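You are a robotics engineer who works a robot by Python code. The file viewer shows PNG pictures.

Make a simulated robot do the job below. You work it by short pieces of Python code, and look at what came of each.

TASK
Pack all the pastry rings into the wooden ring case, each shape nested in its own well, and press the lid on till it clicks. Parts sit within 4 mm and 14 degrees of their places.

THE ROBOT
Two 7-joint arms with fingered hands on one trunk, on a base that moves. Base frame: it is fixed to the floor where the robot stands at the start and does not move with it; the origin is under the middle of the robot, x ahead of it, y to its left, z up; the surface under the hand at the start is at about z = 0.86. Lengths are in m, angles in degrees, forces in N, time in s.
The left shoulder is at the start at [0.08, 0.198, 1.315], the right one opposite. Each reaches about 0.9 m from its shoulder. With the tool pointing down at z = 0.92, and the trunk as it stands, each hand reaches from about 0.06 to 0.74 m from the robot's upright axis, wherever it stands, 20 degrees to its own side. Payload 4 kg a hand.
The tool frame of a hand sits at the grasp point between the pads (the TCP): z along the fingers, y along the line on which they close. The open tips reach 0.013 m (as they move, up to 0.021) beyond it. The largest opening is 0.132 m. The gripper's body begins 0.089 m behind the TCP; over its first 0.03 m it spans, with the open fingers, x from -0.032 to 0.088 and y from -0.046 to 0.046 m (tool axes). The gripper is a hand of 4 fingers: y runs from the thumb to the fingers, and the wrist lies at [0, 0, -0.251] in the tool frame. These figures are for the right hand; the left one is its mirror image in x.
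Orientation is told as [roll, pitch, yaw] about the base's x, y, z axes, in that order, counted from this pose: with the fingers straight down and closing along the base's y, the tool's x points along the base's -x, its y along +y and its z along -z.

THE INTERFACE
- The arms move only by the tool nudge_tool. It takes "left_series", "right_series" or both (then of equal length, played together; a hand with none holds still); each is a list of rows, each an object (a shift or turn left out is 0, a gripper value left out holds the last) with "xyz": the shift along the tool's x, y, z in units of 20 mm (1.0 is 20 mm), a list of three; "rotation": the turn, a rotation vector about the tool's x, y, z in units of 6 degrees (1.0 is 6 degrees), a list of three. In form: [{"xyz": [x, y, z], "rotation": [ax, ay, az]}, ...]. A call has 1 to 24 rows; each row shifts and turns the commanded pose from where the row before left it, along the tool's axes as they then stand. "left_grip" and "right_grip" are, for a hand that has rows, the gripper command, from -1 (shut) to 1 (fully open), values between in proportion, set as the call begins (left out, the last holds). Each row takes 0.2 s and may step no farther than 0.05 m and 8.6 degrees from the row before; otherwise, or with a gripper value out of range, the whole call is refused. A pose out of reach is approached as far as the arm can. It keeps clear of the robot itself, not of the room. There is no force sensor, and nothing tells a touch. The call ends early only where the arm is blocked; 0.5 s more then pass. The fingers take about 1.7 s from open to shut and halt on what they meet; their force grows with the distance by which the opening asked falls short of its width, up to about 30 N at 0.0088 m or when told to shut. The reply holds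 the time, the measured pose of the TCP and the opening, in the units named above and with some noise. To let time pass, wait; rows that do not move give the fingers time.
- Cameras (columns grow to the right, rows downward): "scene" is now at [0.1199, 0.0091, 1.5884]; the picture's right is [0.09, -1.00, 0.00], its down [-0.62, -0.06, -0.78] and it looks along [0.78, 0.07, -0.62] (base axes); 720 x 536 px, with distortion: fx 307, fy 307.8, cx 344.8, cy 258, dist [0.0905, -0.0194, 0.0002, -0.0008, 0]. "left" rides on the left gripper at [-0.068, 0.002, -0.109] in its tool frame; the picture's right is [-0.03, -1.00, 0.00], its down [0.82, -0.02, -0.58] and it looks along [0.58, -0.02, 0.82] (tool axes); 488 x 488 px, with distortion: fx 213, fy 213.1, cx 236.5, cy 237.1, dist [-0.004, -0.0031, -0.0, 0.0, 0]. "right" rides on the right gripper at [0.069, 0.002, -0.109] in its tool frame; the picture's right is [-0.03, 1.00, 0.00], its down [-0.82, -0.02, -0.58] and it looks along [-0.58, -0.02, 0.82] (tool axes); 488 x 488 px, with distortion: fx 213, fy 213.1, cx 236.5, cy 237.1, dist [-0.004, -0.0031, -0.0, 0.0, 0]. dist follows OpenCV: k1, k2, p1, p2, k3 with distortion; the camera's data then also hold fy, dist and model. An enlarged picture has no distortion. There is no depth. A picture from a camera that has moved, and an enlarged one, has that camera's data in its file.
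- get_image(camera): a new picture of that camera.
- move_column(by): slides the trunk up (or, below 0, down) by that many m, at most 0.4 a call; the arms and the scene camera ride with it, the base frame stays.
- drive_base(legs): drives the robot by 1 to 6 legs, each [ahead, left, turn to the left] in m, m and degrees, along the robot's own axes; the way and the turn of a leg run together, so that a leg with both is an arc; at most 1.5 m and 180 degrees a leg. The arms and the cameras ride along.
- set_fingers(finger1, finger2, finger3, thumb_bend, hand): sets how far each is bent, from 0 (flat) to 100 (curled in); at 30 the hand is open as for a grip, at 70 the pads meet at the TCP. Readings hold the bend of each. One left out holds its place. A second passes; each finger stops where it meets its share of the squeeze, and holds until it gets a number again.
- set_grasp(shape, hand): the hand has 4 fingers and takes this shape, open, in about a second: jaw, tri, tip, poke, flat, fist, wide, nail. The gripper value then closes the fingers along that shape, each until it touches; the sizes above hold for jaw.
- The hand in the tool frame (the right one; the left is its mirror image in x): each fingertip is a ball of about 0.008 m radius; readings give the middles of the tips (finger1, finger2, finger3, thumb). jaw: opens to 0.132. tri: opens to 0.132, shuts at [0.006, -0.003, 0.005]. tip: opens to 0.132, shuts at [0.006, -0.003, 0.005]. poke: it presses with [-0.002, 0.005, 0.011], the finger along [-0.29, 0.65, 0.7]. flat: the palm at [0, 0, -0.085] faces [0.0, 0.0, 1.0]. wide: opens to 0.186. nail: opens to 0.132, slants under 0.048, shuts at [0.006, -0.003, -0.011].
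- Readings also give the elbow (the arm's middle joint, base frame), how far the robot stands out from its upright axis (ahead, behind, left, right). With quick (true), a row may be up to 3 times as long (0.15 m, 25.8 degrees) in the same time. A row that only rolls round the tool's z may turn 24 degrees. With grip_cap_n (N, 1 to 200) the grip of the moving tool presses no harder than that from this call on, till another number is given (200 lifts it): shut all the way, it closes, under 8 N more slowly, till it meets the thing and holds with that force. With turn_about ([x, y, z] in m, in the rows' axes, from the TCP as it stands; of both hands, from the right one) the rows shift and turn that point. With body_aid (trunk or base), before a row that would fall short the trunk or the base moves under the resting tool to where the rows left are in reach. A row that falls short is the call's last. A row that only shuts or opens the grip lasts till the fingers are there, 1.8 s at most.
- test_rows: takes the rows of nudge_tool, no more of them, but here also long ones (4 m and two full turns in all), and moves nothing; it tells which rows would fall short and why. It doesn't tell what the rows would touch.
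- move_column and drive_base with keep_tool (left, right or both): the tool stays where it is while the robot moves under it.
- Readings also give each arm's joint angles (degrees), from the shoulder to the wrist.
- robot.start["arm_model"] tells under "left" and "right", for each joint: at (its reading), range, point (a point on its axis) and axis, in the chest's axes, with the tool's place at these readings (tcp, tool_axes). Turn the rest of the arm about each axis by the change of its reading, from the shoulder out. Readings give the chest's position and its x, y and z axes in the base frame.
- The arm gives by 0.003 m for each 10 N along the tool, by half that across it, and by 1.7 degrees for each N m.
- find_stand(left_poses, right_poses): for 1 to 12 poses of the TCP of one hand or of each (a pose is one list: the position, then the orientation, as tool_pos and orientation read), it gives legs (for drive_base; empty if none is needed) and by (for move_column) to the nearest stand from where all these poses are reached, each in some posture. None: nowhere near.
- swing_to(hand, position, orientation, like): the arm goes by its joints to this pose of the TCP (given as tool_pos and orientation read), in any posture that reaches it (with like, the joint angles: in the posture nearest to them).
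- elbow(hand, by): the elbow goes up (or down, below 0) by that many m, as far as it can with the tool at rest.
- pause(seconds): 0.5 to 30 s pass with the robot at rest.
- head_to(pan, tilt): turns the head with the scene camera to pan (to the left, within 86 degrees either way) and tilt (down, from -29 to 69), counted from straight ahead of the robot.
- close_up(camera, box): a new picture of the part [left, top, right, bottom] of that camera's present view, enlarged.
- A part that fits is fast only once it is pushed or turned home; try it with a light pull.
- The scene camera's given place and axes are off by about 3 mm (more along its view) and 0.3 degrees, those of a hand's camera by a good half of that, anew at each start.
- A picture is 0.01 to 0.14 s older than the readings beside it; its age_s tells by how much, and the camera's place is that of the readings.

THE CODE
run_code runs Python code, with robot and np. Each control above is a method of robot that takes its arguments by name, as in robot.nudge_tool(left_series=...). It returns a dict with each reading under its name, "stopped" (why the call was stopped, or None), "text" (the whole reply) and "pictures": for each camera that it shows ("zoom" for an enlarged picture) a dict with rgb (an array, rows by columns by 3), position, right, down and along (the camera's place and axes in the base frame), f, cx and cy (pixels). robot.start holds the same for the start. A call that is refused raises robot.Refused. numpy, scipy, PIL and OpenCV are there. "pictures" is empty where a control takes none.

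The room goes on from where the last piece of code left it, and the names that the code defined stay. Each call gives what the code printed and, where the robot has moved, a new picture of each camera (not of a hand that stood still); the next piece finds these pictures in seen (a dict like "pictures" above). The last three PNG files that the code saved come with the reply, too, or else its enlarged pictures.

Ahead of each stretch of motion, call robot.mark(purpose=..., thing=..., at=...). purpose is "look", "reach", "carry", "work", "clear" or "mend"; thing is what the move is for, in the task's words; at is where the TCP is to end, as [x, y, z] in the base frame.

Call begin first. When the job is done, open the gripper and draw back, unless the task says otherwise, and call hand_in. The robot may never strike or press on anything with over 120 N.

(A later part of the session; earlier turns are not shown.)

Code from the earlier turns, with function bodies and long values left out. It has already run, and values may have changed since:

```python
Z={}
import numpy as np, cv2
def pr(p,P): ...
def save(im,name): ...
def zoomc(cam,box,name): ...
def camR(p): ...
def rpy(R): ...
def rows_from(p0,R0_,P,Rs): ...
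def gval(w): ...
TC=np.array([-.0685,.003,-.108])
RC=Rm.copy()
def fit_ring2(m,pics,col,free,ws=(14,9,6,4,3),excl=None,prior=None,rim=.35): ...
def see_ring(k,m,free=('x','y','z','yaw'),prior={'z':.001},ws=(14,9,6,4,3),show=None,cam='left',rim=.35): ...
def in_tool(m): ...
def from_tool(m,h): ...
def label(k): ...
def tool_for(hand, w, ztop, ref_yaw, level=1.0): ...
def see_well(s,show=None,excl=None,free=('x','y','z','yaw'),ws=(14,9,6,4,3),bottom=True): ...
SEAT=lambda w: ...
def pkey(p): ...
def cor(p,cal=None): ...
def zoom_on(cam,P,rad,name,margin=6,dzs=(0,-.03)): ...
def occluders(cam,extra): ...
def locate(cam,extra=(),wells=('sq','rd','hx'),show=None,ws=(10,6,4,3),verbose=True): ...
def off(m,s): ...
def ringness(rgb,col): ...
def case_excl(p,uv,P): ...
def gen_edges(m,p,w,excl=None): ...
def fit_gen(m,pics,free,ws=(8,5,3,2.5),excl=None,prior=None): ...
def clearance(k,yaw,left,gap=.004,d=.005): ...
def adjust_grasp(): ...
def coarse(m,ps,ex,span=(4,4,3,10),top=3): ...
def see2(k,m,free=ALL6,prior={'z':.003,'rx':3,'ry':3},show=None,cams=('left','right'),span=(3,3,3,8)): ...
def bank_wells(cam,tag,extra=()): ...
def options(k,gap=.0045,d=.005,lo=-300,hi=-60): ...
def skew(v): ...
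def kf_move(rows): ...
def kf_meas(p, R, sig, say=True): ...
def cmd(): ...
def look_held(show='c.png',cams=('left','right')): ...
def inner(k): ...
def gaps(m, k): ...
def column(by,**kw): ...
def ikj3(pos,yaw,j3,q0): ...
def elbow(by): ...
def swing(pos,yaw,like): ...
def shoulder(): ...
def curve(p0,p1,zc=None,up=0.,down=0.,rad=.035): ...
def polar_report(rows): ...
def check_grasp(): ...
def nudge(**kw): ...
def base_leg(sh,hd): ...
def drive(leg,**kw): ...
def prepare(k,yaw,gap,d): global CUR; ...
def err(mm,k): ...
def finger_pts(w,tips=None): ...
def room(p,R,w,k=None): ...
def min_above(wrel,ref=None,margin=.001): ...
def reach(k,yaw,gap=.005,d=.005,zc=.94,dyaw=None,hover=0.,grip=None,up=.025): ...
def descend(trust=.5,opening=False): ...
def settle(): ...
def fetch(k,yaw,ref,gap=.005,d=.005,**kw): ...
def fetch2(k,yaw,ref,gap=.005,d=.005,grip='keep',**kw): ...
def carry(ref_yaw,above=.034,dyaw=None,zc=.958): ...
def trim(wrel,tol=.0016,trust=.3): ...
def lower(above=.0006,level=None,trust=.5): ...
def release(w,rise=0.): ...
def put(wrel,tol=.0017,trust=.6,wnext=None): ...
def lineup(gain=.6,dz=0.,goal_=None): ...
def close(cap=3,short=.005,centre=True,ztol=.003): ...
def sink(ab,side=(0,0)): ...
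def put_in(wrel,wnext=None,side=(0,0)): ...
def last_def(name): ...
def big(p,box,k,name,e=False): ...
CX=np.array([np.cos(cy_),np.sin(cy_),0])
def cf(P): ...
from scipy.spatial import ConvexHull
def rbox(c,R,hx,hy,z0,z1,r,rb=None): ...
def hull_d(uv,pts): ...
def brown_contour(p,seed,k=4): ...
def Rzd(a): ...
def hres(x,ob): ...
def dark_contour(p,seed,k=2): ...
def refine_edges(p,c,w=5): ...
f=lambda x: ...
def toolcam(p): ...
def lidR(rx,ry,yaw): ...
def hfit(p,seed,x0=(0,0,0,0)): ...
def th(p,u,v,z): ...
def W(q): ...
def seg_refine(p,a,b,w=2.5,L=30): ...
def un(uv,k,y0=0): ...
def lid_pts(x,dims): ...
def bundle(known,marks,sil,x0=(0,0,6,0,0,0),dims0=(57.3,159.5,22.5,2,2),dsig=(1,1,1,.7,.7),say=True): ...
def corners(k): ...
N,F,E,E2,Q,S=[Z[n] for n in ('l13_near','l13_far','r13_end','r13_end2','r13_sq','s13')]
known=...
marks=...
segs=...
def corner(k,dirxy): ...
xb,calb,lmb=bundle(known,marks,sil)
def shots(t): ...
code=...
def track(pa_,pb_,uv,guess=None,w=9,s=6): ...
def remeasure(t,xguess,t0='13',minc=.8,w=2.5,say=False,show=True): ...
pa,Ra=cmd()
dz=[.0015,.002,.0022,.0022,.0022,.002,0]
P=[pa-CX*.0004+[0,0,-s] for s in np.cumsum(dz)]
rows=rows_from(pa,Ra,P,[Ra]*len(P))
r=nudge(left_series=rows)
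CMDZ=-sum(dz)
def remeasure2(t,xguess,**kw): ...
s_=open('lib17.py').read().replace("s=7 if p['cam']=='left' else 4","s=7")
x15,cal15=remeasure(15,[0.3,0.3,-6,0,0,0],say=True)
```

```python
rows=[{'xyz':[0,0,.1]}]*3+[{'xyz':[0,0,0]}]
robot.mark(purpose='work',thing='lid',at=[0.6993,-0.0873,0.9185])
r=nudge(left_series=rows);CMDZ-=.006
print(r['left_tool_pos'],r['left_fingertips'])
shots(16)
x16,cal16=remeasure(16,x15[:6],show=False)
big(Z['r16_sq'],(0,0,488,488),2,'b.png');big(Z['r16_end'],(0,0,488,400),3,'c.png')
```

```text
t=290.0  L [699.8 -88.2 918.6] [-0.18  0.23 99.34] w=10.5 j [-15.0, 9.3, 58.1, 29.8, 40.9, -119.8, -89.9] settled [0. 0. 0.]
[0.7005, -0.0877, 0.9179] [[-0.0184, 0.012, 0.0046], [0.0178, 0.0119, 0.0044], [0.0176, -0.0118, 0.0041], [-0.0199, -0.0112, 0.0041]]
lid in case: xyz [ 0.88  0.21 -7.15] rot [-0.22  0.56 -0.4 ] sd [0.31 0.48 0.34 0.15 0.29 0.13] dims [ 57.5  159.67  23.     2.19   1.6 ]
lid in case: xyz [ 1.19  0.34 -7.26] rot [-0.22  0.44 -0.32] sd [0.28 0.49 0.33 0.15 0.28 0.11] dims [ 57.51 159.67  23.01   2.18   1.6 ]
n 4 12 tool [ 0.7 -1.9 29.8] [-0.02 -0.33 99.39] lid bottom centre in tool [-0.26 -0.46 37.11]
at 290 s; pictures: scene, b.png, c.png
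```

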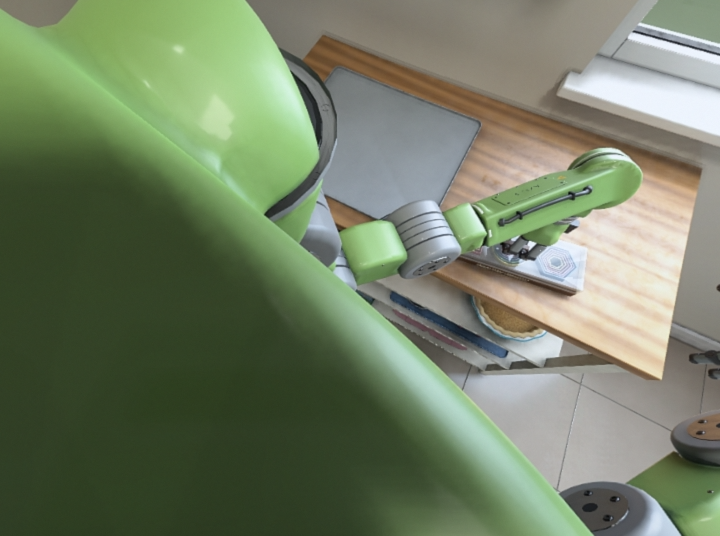

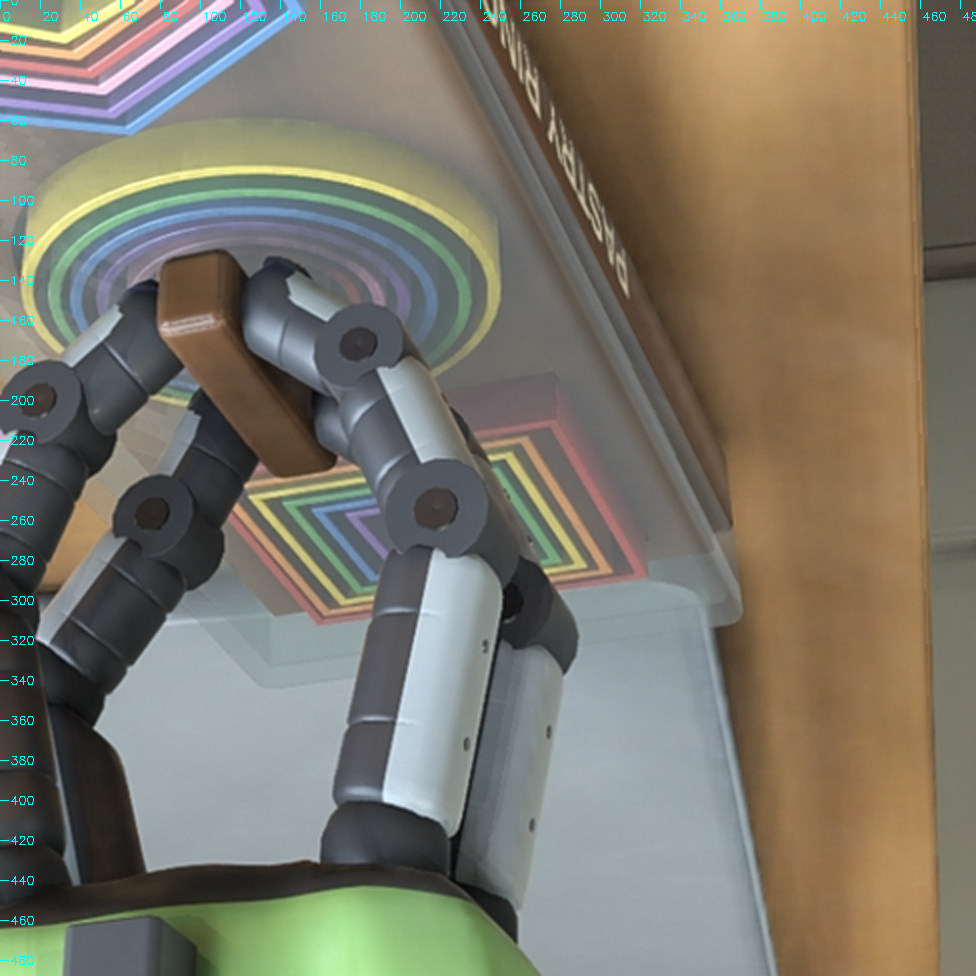

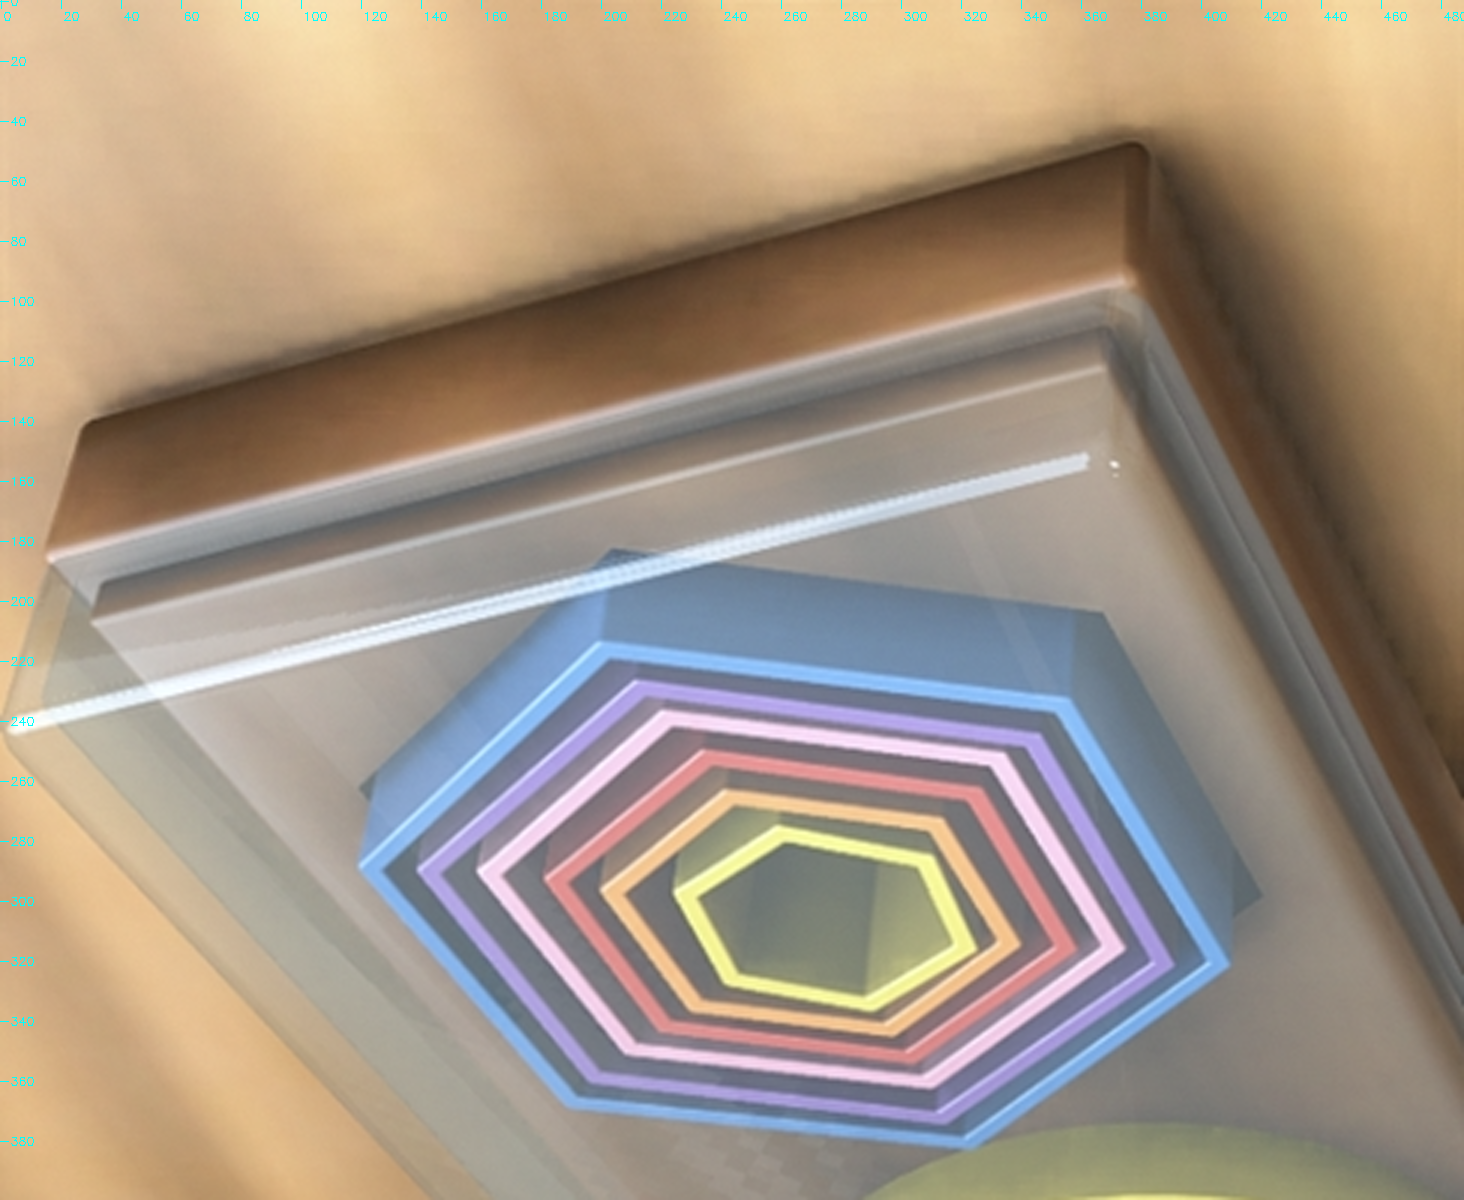

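```python
rows=[{'xyz':[0,0,-d/20]} for d in (3,4,3.5,2,1.5,1.0)]+[{'xyz':[0,0,0]}]
robot.mark(purpose='work',thing='lid',at=[0.6993,-0.0873,0.9195])
r=nudge(left_series=rows);CMDZ+=.015
print(r['left_tool_pos'],r['left_fingertips'])
shots(17)
def rel(t):
    a=Z['r15_end'];b=Z['r%s_end'%t];o=[]
    for n,uv in (('case',un((1116,617),3)),('case',un((1272,900),3)),('case',un((372,793),3)),('foot',un((1150,147),3)),('lidR',un((1090,478),3)),('lidL',un((30,741),3))):
        v,c=track(a,b,uv,w=7,s=10);o.append('%s %s %.2f'%(n,None if v is None else (v-uv).round(1),c))
    a=Z['r15_sq'];b=Z['r%s_sq'%t]
    for n,uv in (('ring',un((563,423),2)),('handle',un((175,335),2)),('lidfar',un((742,625),2)),('tray',un((775,940),2)),('knuckle',un((440,520),2))):
        v,c=track(a,b,uv,w=9,s=12);o.append('%s %s %.2f'%(n,None if v is None else (v-uv).round(1),c))
    print(t,' | '.join(o))
for t in (14,16,17): rel(t)
big(Z['r17_sq'],(0,0,488,488),2,'b.png');big(Z['r17_end'],(0,0,488,400),3,'c.png')
```

```text
t=291.5  L [699.8 -86.8 919. ] [ 0.24 -0.11 99.38] w=10.2 j [-15.1, 8.1, 59.8, 29.9, 41.6, -121.1, -89.0] settled [0. 0. 0.]
[0.6994, -0.0875, 0.9176] [[-0.0184, 0.012, 0.0046], [0.0186, 0.0116, 0.0046], [0.0176, -0.0118, 0.0041], [-0.019, -0.0114, 0.0043]]
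14 case [4.4 2. ] 0.99 | case [4.3 2. ] 0.99 | case [4.3 2.8] 0.97 | foot [4.8 2.2] 0.99 | lidR [ 8.  -7.9] 0.42 | lidL [ 6.2 -1.3] 0.35 | ring [3.9 1.8] 0.98 | handle None 0.00 | lidfar [3.6 8.6] 0.98 | tray [  0.  -11.3] 1.00 | knuckle [-10.9   0.1] 0.34
16 case [-4.2 -1.7] 0.99 | case [-3.7 -1.5] 0.99 | case [-3.7 -1.7] 0.98 | foot [-4.1 -2. ] 0.99 | lidR [-3.3 -5.2] 0.98 | lidL [-2.1 -5. ] 0.99 | ring [-3.  -1.2] 0.98 | handle [-2.3 -4.4] 0.98 | lidfar [-2.1 -3.3] 0.99 | tray [-2.  -1.9] 1.00 | knuckle [-2.9 -5.4] 0.92
17 case [6.2 4. ] 1.00 | case [5.8 3.6] 0.99 | case [6.  4.1] 0.99 | foot [6.3 4. ] 0.99 | lidR [7.9 1.7] 0.97 | lidL [8.2 1.9] 0.99 | ring [4.6 2.2] 0.98 | handle [6.8 0.4] 0.99 | lidfar [ 4.8 -1. ] 0.99 | tray [ 0.9 -9.7] 0.99 | knuckle [7.  1.5] 0.94
at 292 s; pictures: scene, right, b.png, c.png
```

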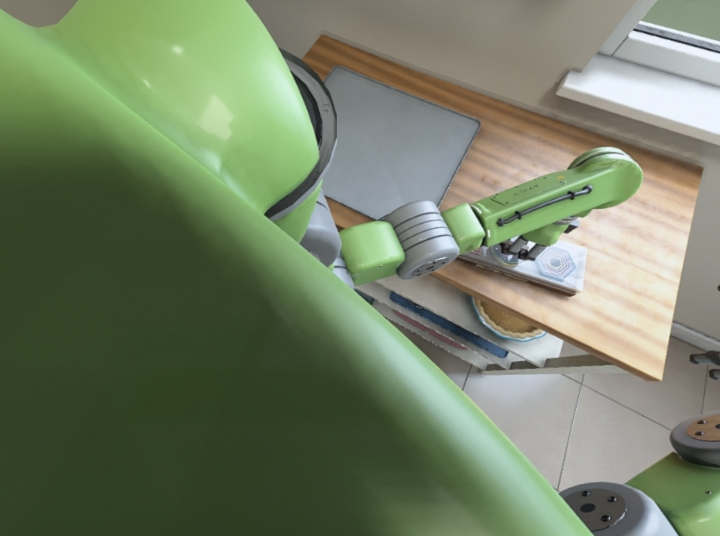

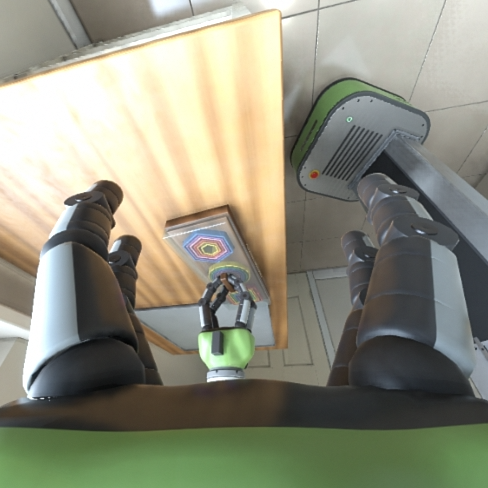

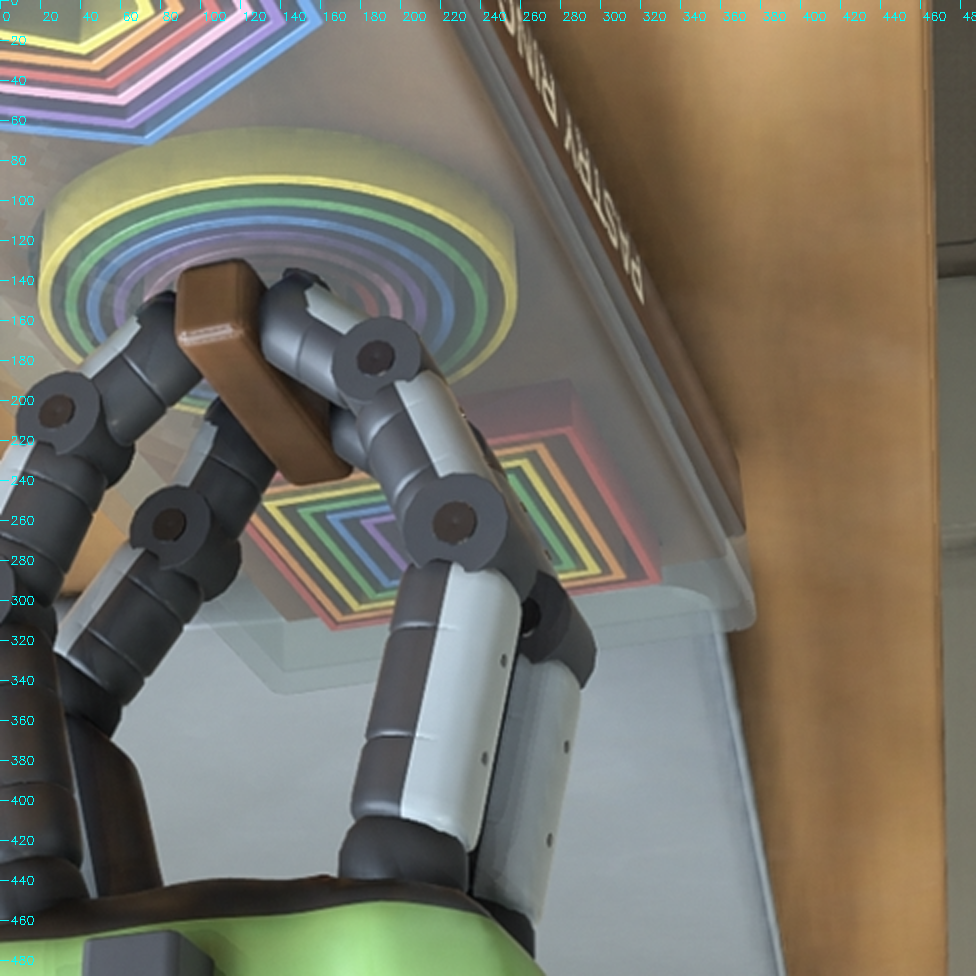

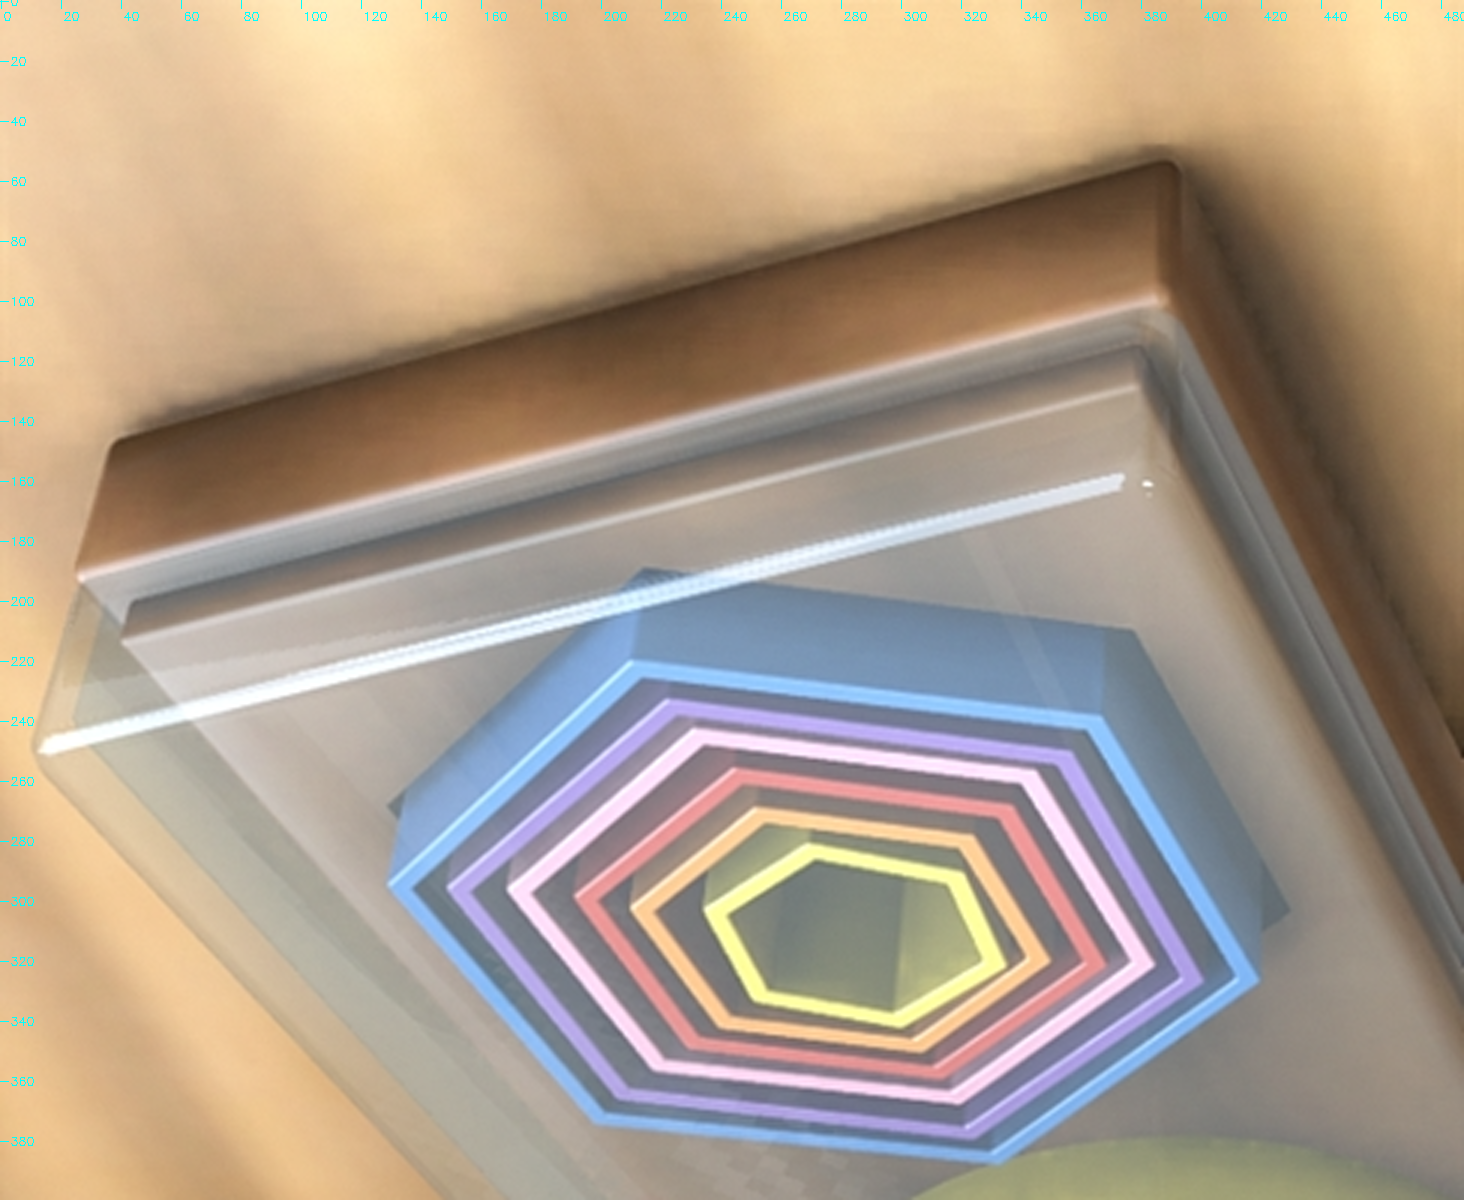

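```python
rows=[{'xyz':[0,0,-d/20]} for d in (1.1,1.1)]
robot.mark(purpose='work',thing='lid',at=[0.6993,-0.0873,0.9215])
r=nudge(left_series=rows);CMDZ+=.0022
print(r['left_tool_pos'],r['left_fingertips'])
shots(18)
def rel2(t,t0=17):
    a=Z['r%s_end'%t0];b=Z['r%s_end'%t];o=[]
    for n,uv in (('case',un((1134,629),3)),('case',un((1290,911),3)),('case',un((390,805),3)),('foot',un((1168,160),3)),('lidR',un((1114,483),3)),('lidL',un((54,747),3))):
        v,c=track(a,b,uv,w=7,s=12);o.append('%s %s %.2f'%(n,None if v is None else (v-uv).round(1),c))
    a=Z['r%s_sq'%t0];b=Z['r%s_sq'%t]
    for n,uv in (('ring',un((572,427),2)),('handle',un((188,336),2)),('lidfar',un((752,623),2)),('traycorner',un((715,605),2)),('knuckle',un((454,523),2))):
        v,c=track(a,b,uv,w=9,s=12);o.append('%s %s %.2f'%(n,None if v is None else (v-uv).round(1),c))
    print(t,' | '.join(o))
rel2(18)
big(Z['r18_sq'],(0,0,488,488),2,'b.png');big(Z['r18_end'],(0,0,488,400),3,'c.png')
```

```text
t=292.3  L [699.5 -86.  920.5] [ 0.27 -0.16 99.4 ] w=10.1 j [-15.1, 8.1, 60.0, 29.9, 41.7, -121.3, -88.9] settled [0. 0. 0.]
[0.6993, -0.0862, 0.9184] [[-0.0177, 0.0112, 0.0047], [0.0186, 0.0116, 0.0046], [0.0179, -0.0108, 0.0054], [-0.019, -0.0114, 0.0043]]
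18 case [-1.3  3. ] 1.00 | case [-1.   2.7] 0.99 | case [-0.9  2.8] 0.99 | foot [-1.8  2.9] 0.99 | lidR [-1.9  3.2] 0.99 | lidL [-1.2  2.9] 0.99 | ring [0.  2.4] 0.97 | handle [-0.6  2.6] 0.98 | lidfar [0.7 2.4] 0.99 | traycorner [0.8 0.9] 0.98 | knuckle [-0.8  3.7] 0.93
at 292 s; pictures: scene, b.png, c.png
```

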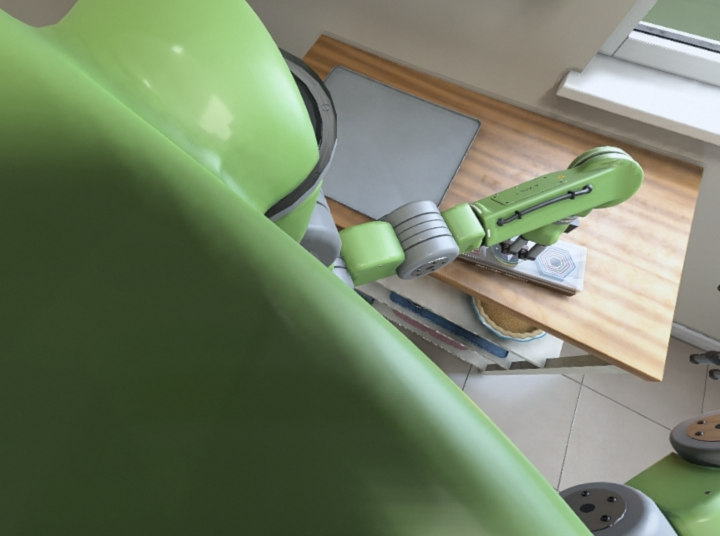

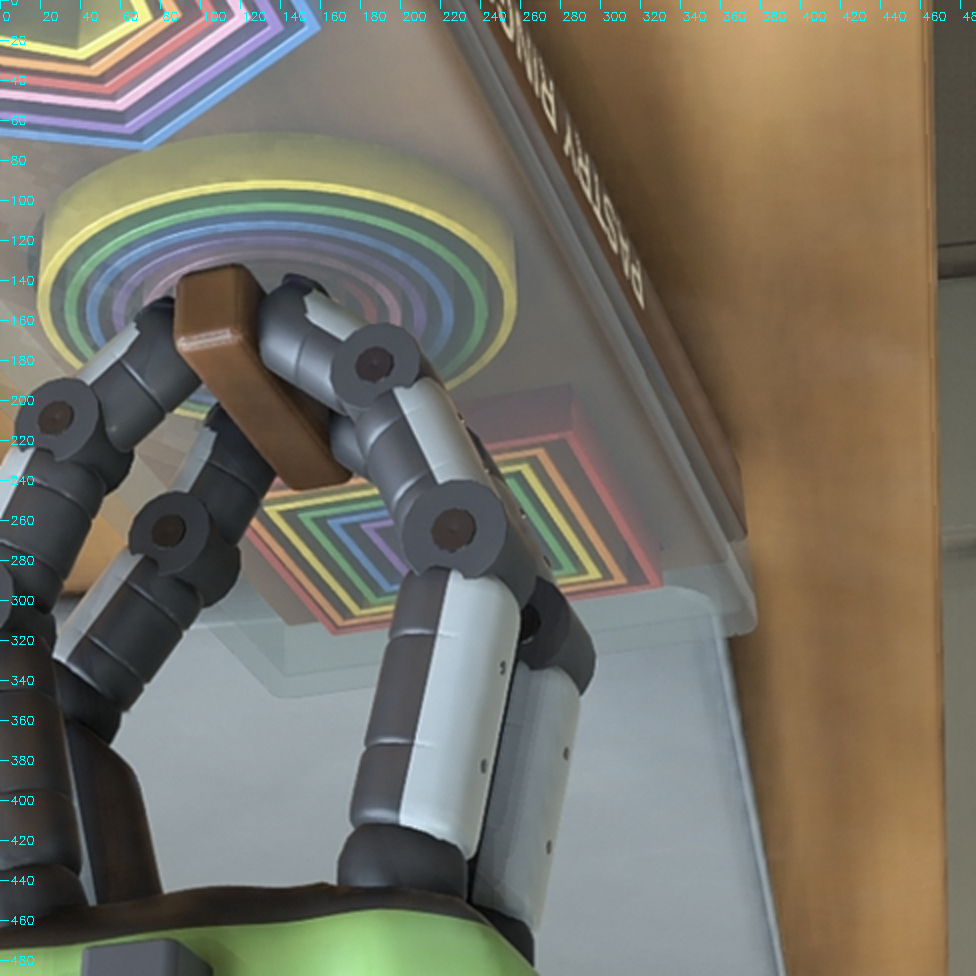

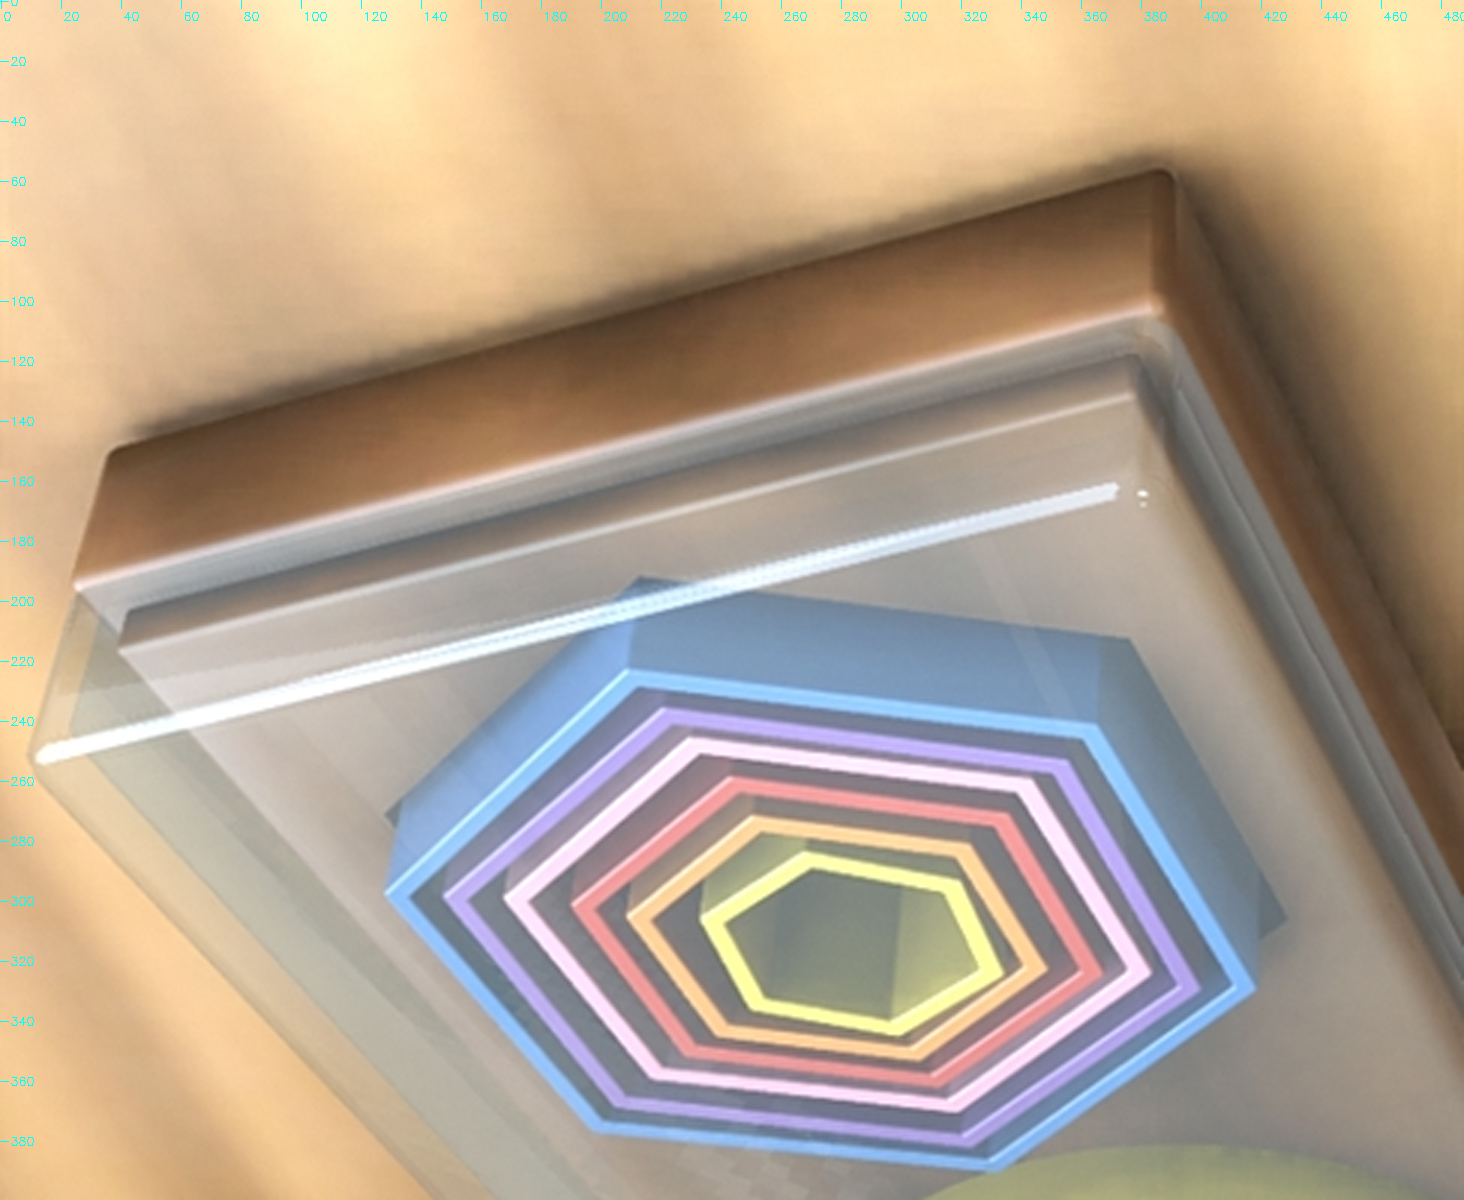

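```python
down=[{'xyz':[0,0,d/20]} for d in (1.8,1.4,.8)]
up=[{'xyz':[0,0,0]}]*2+[{'xyz':[0,0,-d/20]} for d in (4,10,18,26,26,18,8)]
t=robot.test_rows(left_series=down+up);print(t['text'])
assert t['text'].startswith('every row is in reach')
robot.mark(purpose='work',thing='lid',at=[0.6993,-0.0873,0.918])
r=nudge(left_series=down)
shots(19);rel2(19)
robot.mark(purpose='clear',thing='lid',at=[0.6993,-0.0873,1.028])
r=nudge(left_series=up,left_grip=gval(.05))
shots(20);rel2(20)
zoomc('left',[120,0,360,280],'l20_all');zoomc('right',[155,195,285,325],'r20_all')
big(Z['l20_all'],(0,0,Z['l20_all']['rgb'].shape[1],Z['l20_all']['rgb'].shape[0]),2,'a.png');big(Z['r20_all'],(0,0,488,488),2,'b.png');big(Z['r20_end'],(0,0,488,400),3,'c.png')
```

```text
every row is in reach
left fingertips at the last pose, as now bent (base frame): [[0.684, -0.071, 1.023], [0.69, -0.107, 1.023], [0.712, -0.103, 1.023], [0.706, -0.066, 1.023]]
t=292.9  L [700.  -85.9 918.5] [ 0.26 -0.09 99.43] w=10.1 j [-15.1, 8.1, 59.7, 30.0, 41.5, -120.9, -89.1] settled [0. 0. 0.]
19 case [-3.9  0.1] 1.00 | case [-3.1  0.1] 1.00 | case [-2.7  0.5] 0.98 | foot [-4.4  0.3] 0.99 | lidR [-4.3  0. ] 0.99 | lidL [-3.6  0.9] 0.98 | ring [-1.5 -0.2] 0.98 | handle [-2.3  0.1] 0.99 | lidfar [-0.9  0. ] 1.00 | traycorner [-0.7 -0.3] 0.99 | knuckle [-2.4 -0.2] 0.95
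t=296.2  L [ 698.8  -87.  1028.8] [ 0.19 -0.05 99.55] w=50.6 j [-15.0, 10.1, 74.9, 23.7, 53.7, -139.5, -76.8] settled [0. 0. 0.]
20 case [-4.  0.] 1.00 | case [-3.2 -0. ] 0.99 | case [-3.   0.1] 0.99 | foot [-4.5  0. ] 0.99 | lidR [-4.8  0. ] 1.00 | lidL [-3.1  0.3] 0.98 | ring [-2.2 -0.2] 0.85 | handle [ 9.  -2.2] 0.65 | lidfar [-1.2  0.1] 0.98 | traycorner [-0.6 -0.2] 0.99 | knuckle [7.9 7.6] 0.53
at 296 s; pictures: scene, left, a.png, b.png, c.png
```

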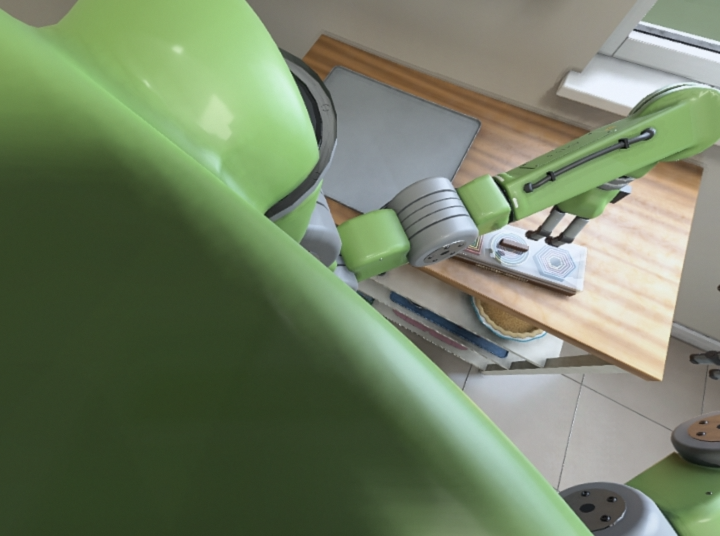

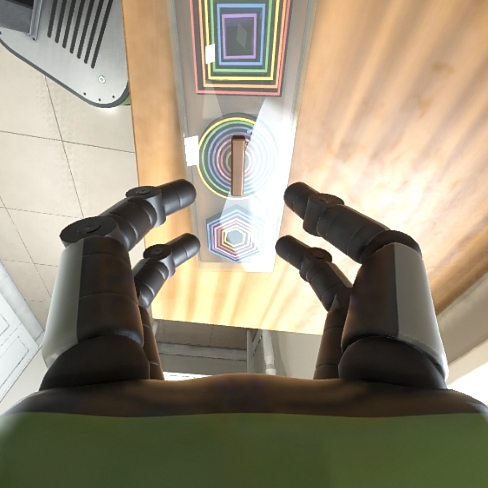

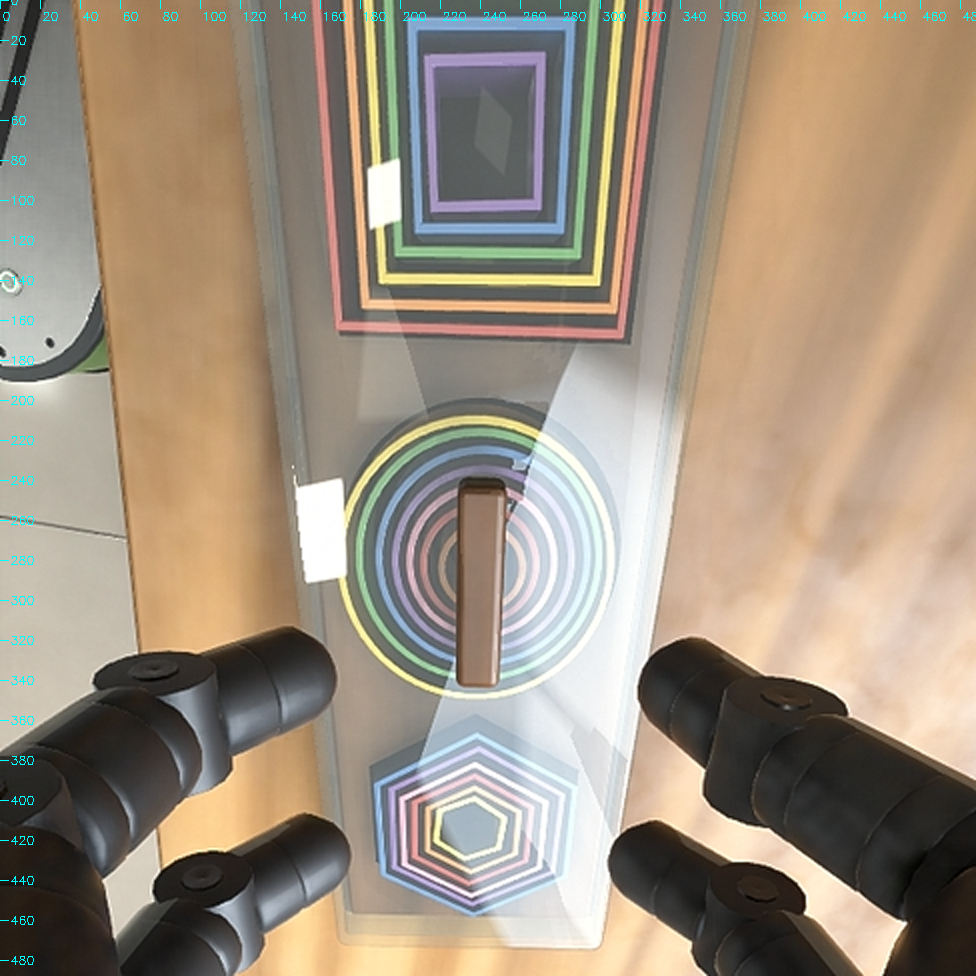

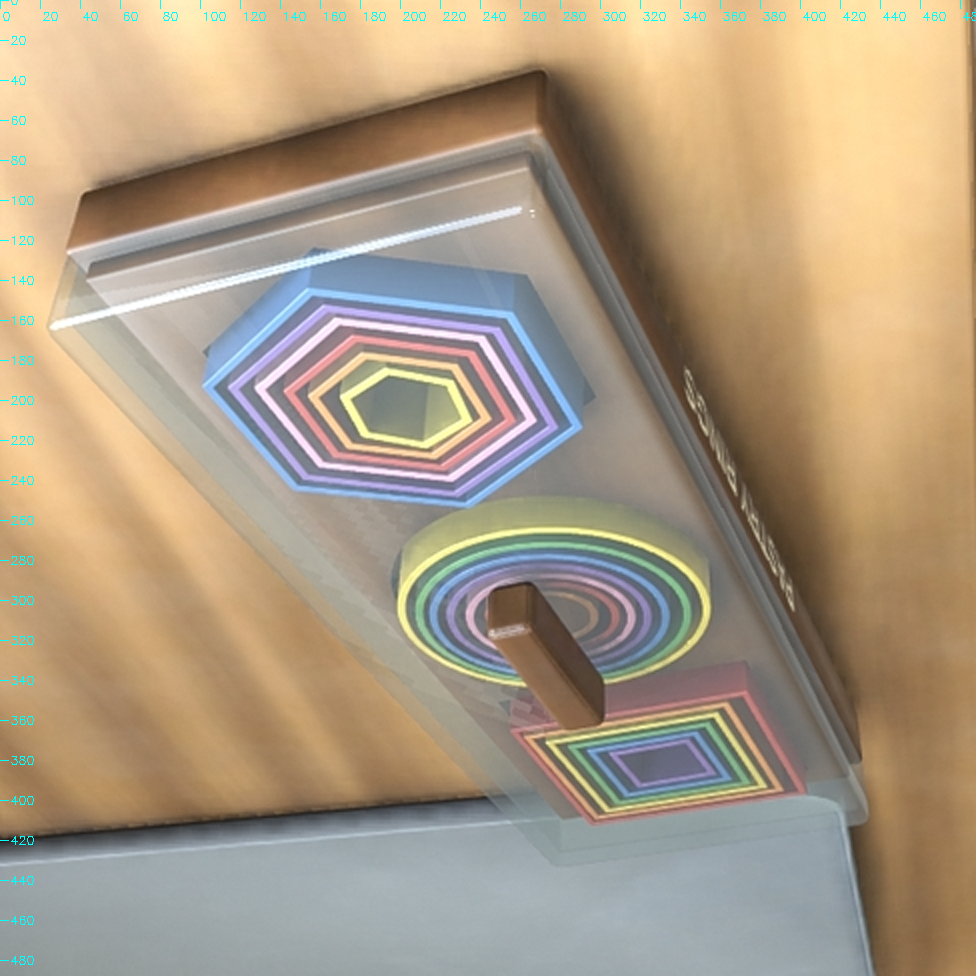

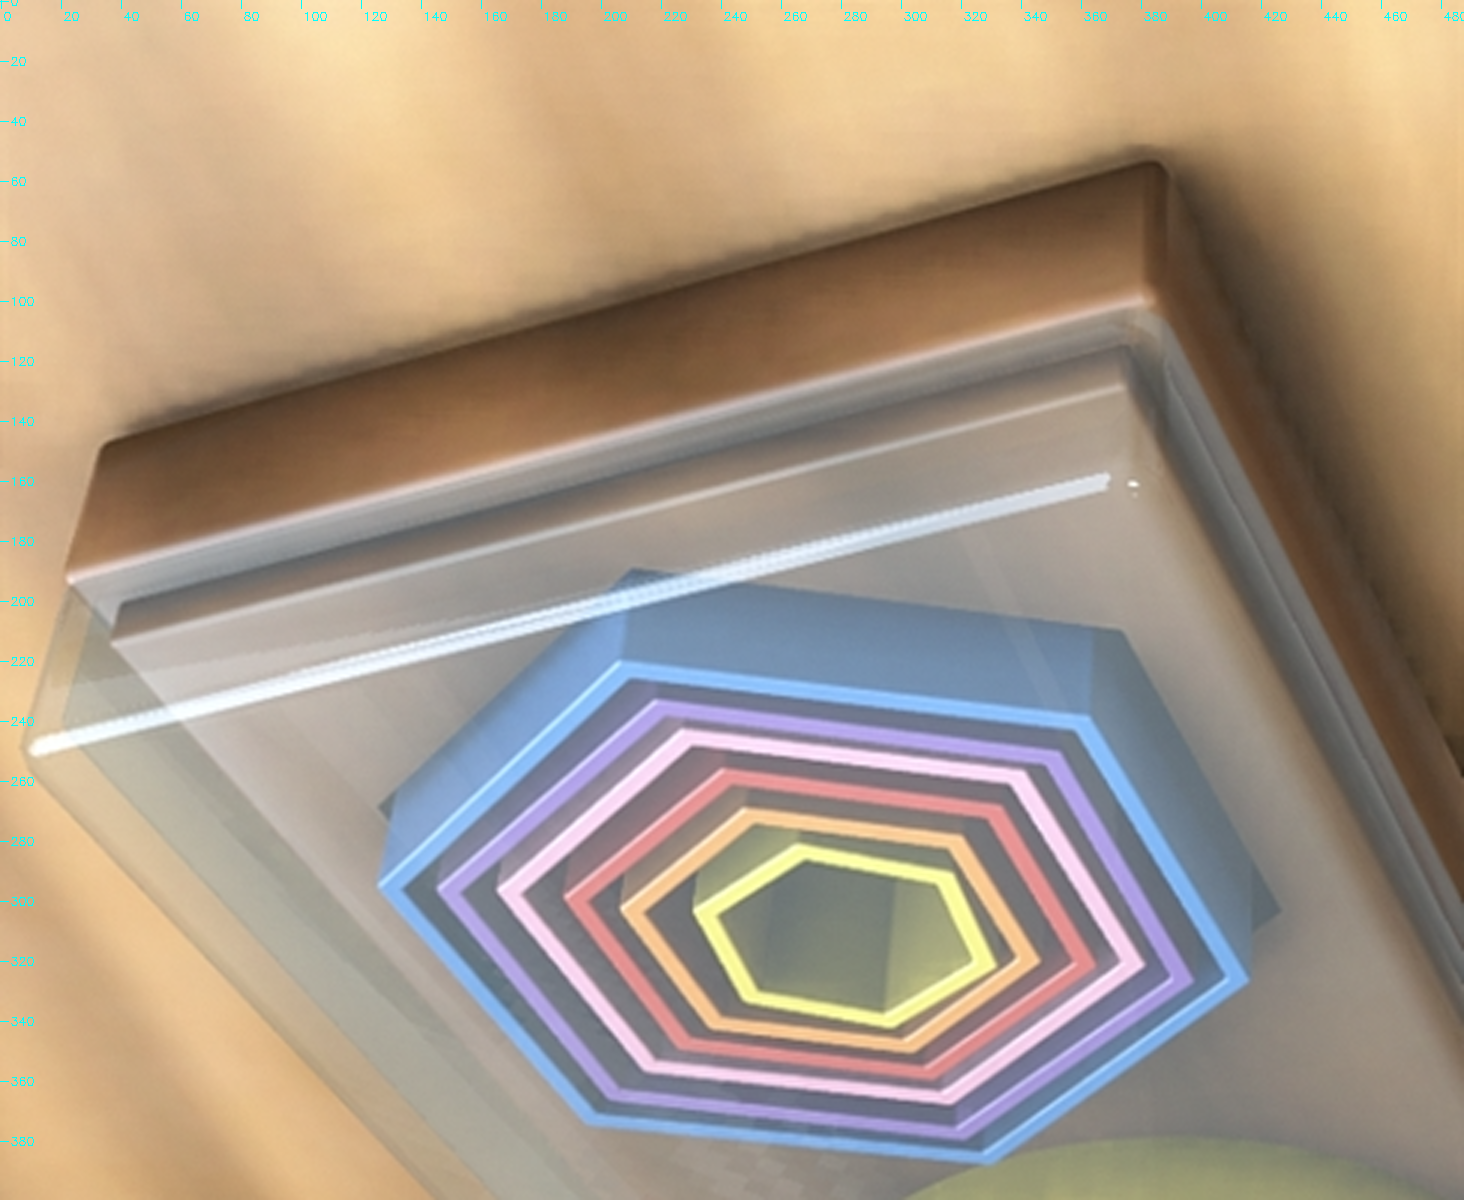

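Request:
hand_in()

```text
Handed in.
```

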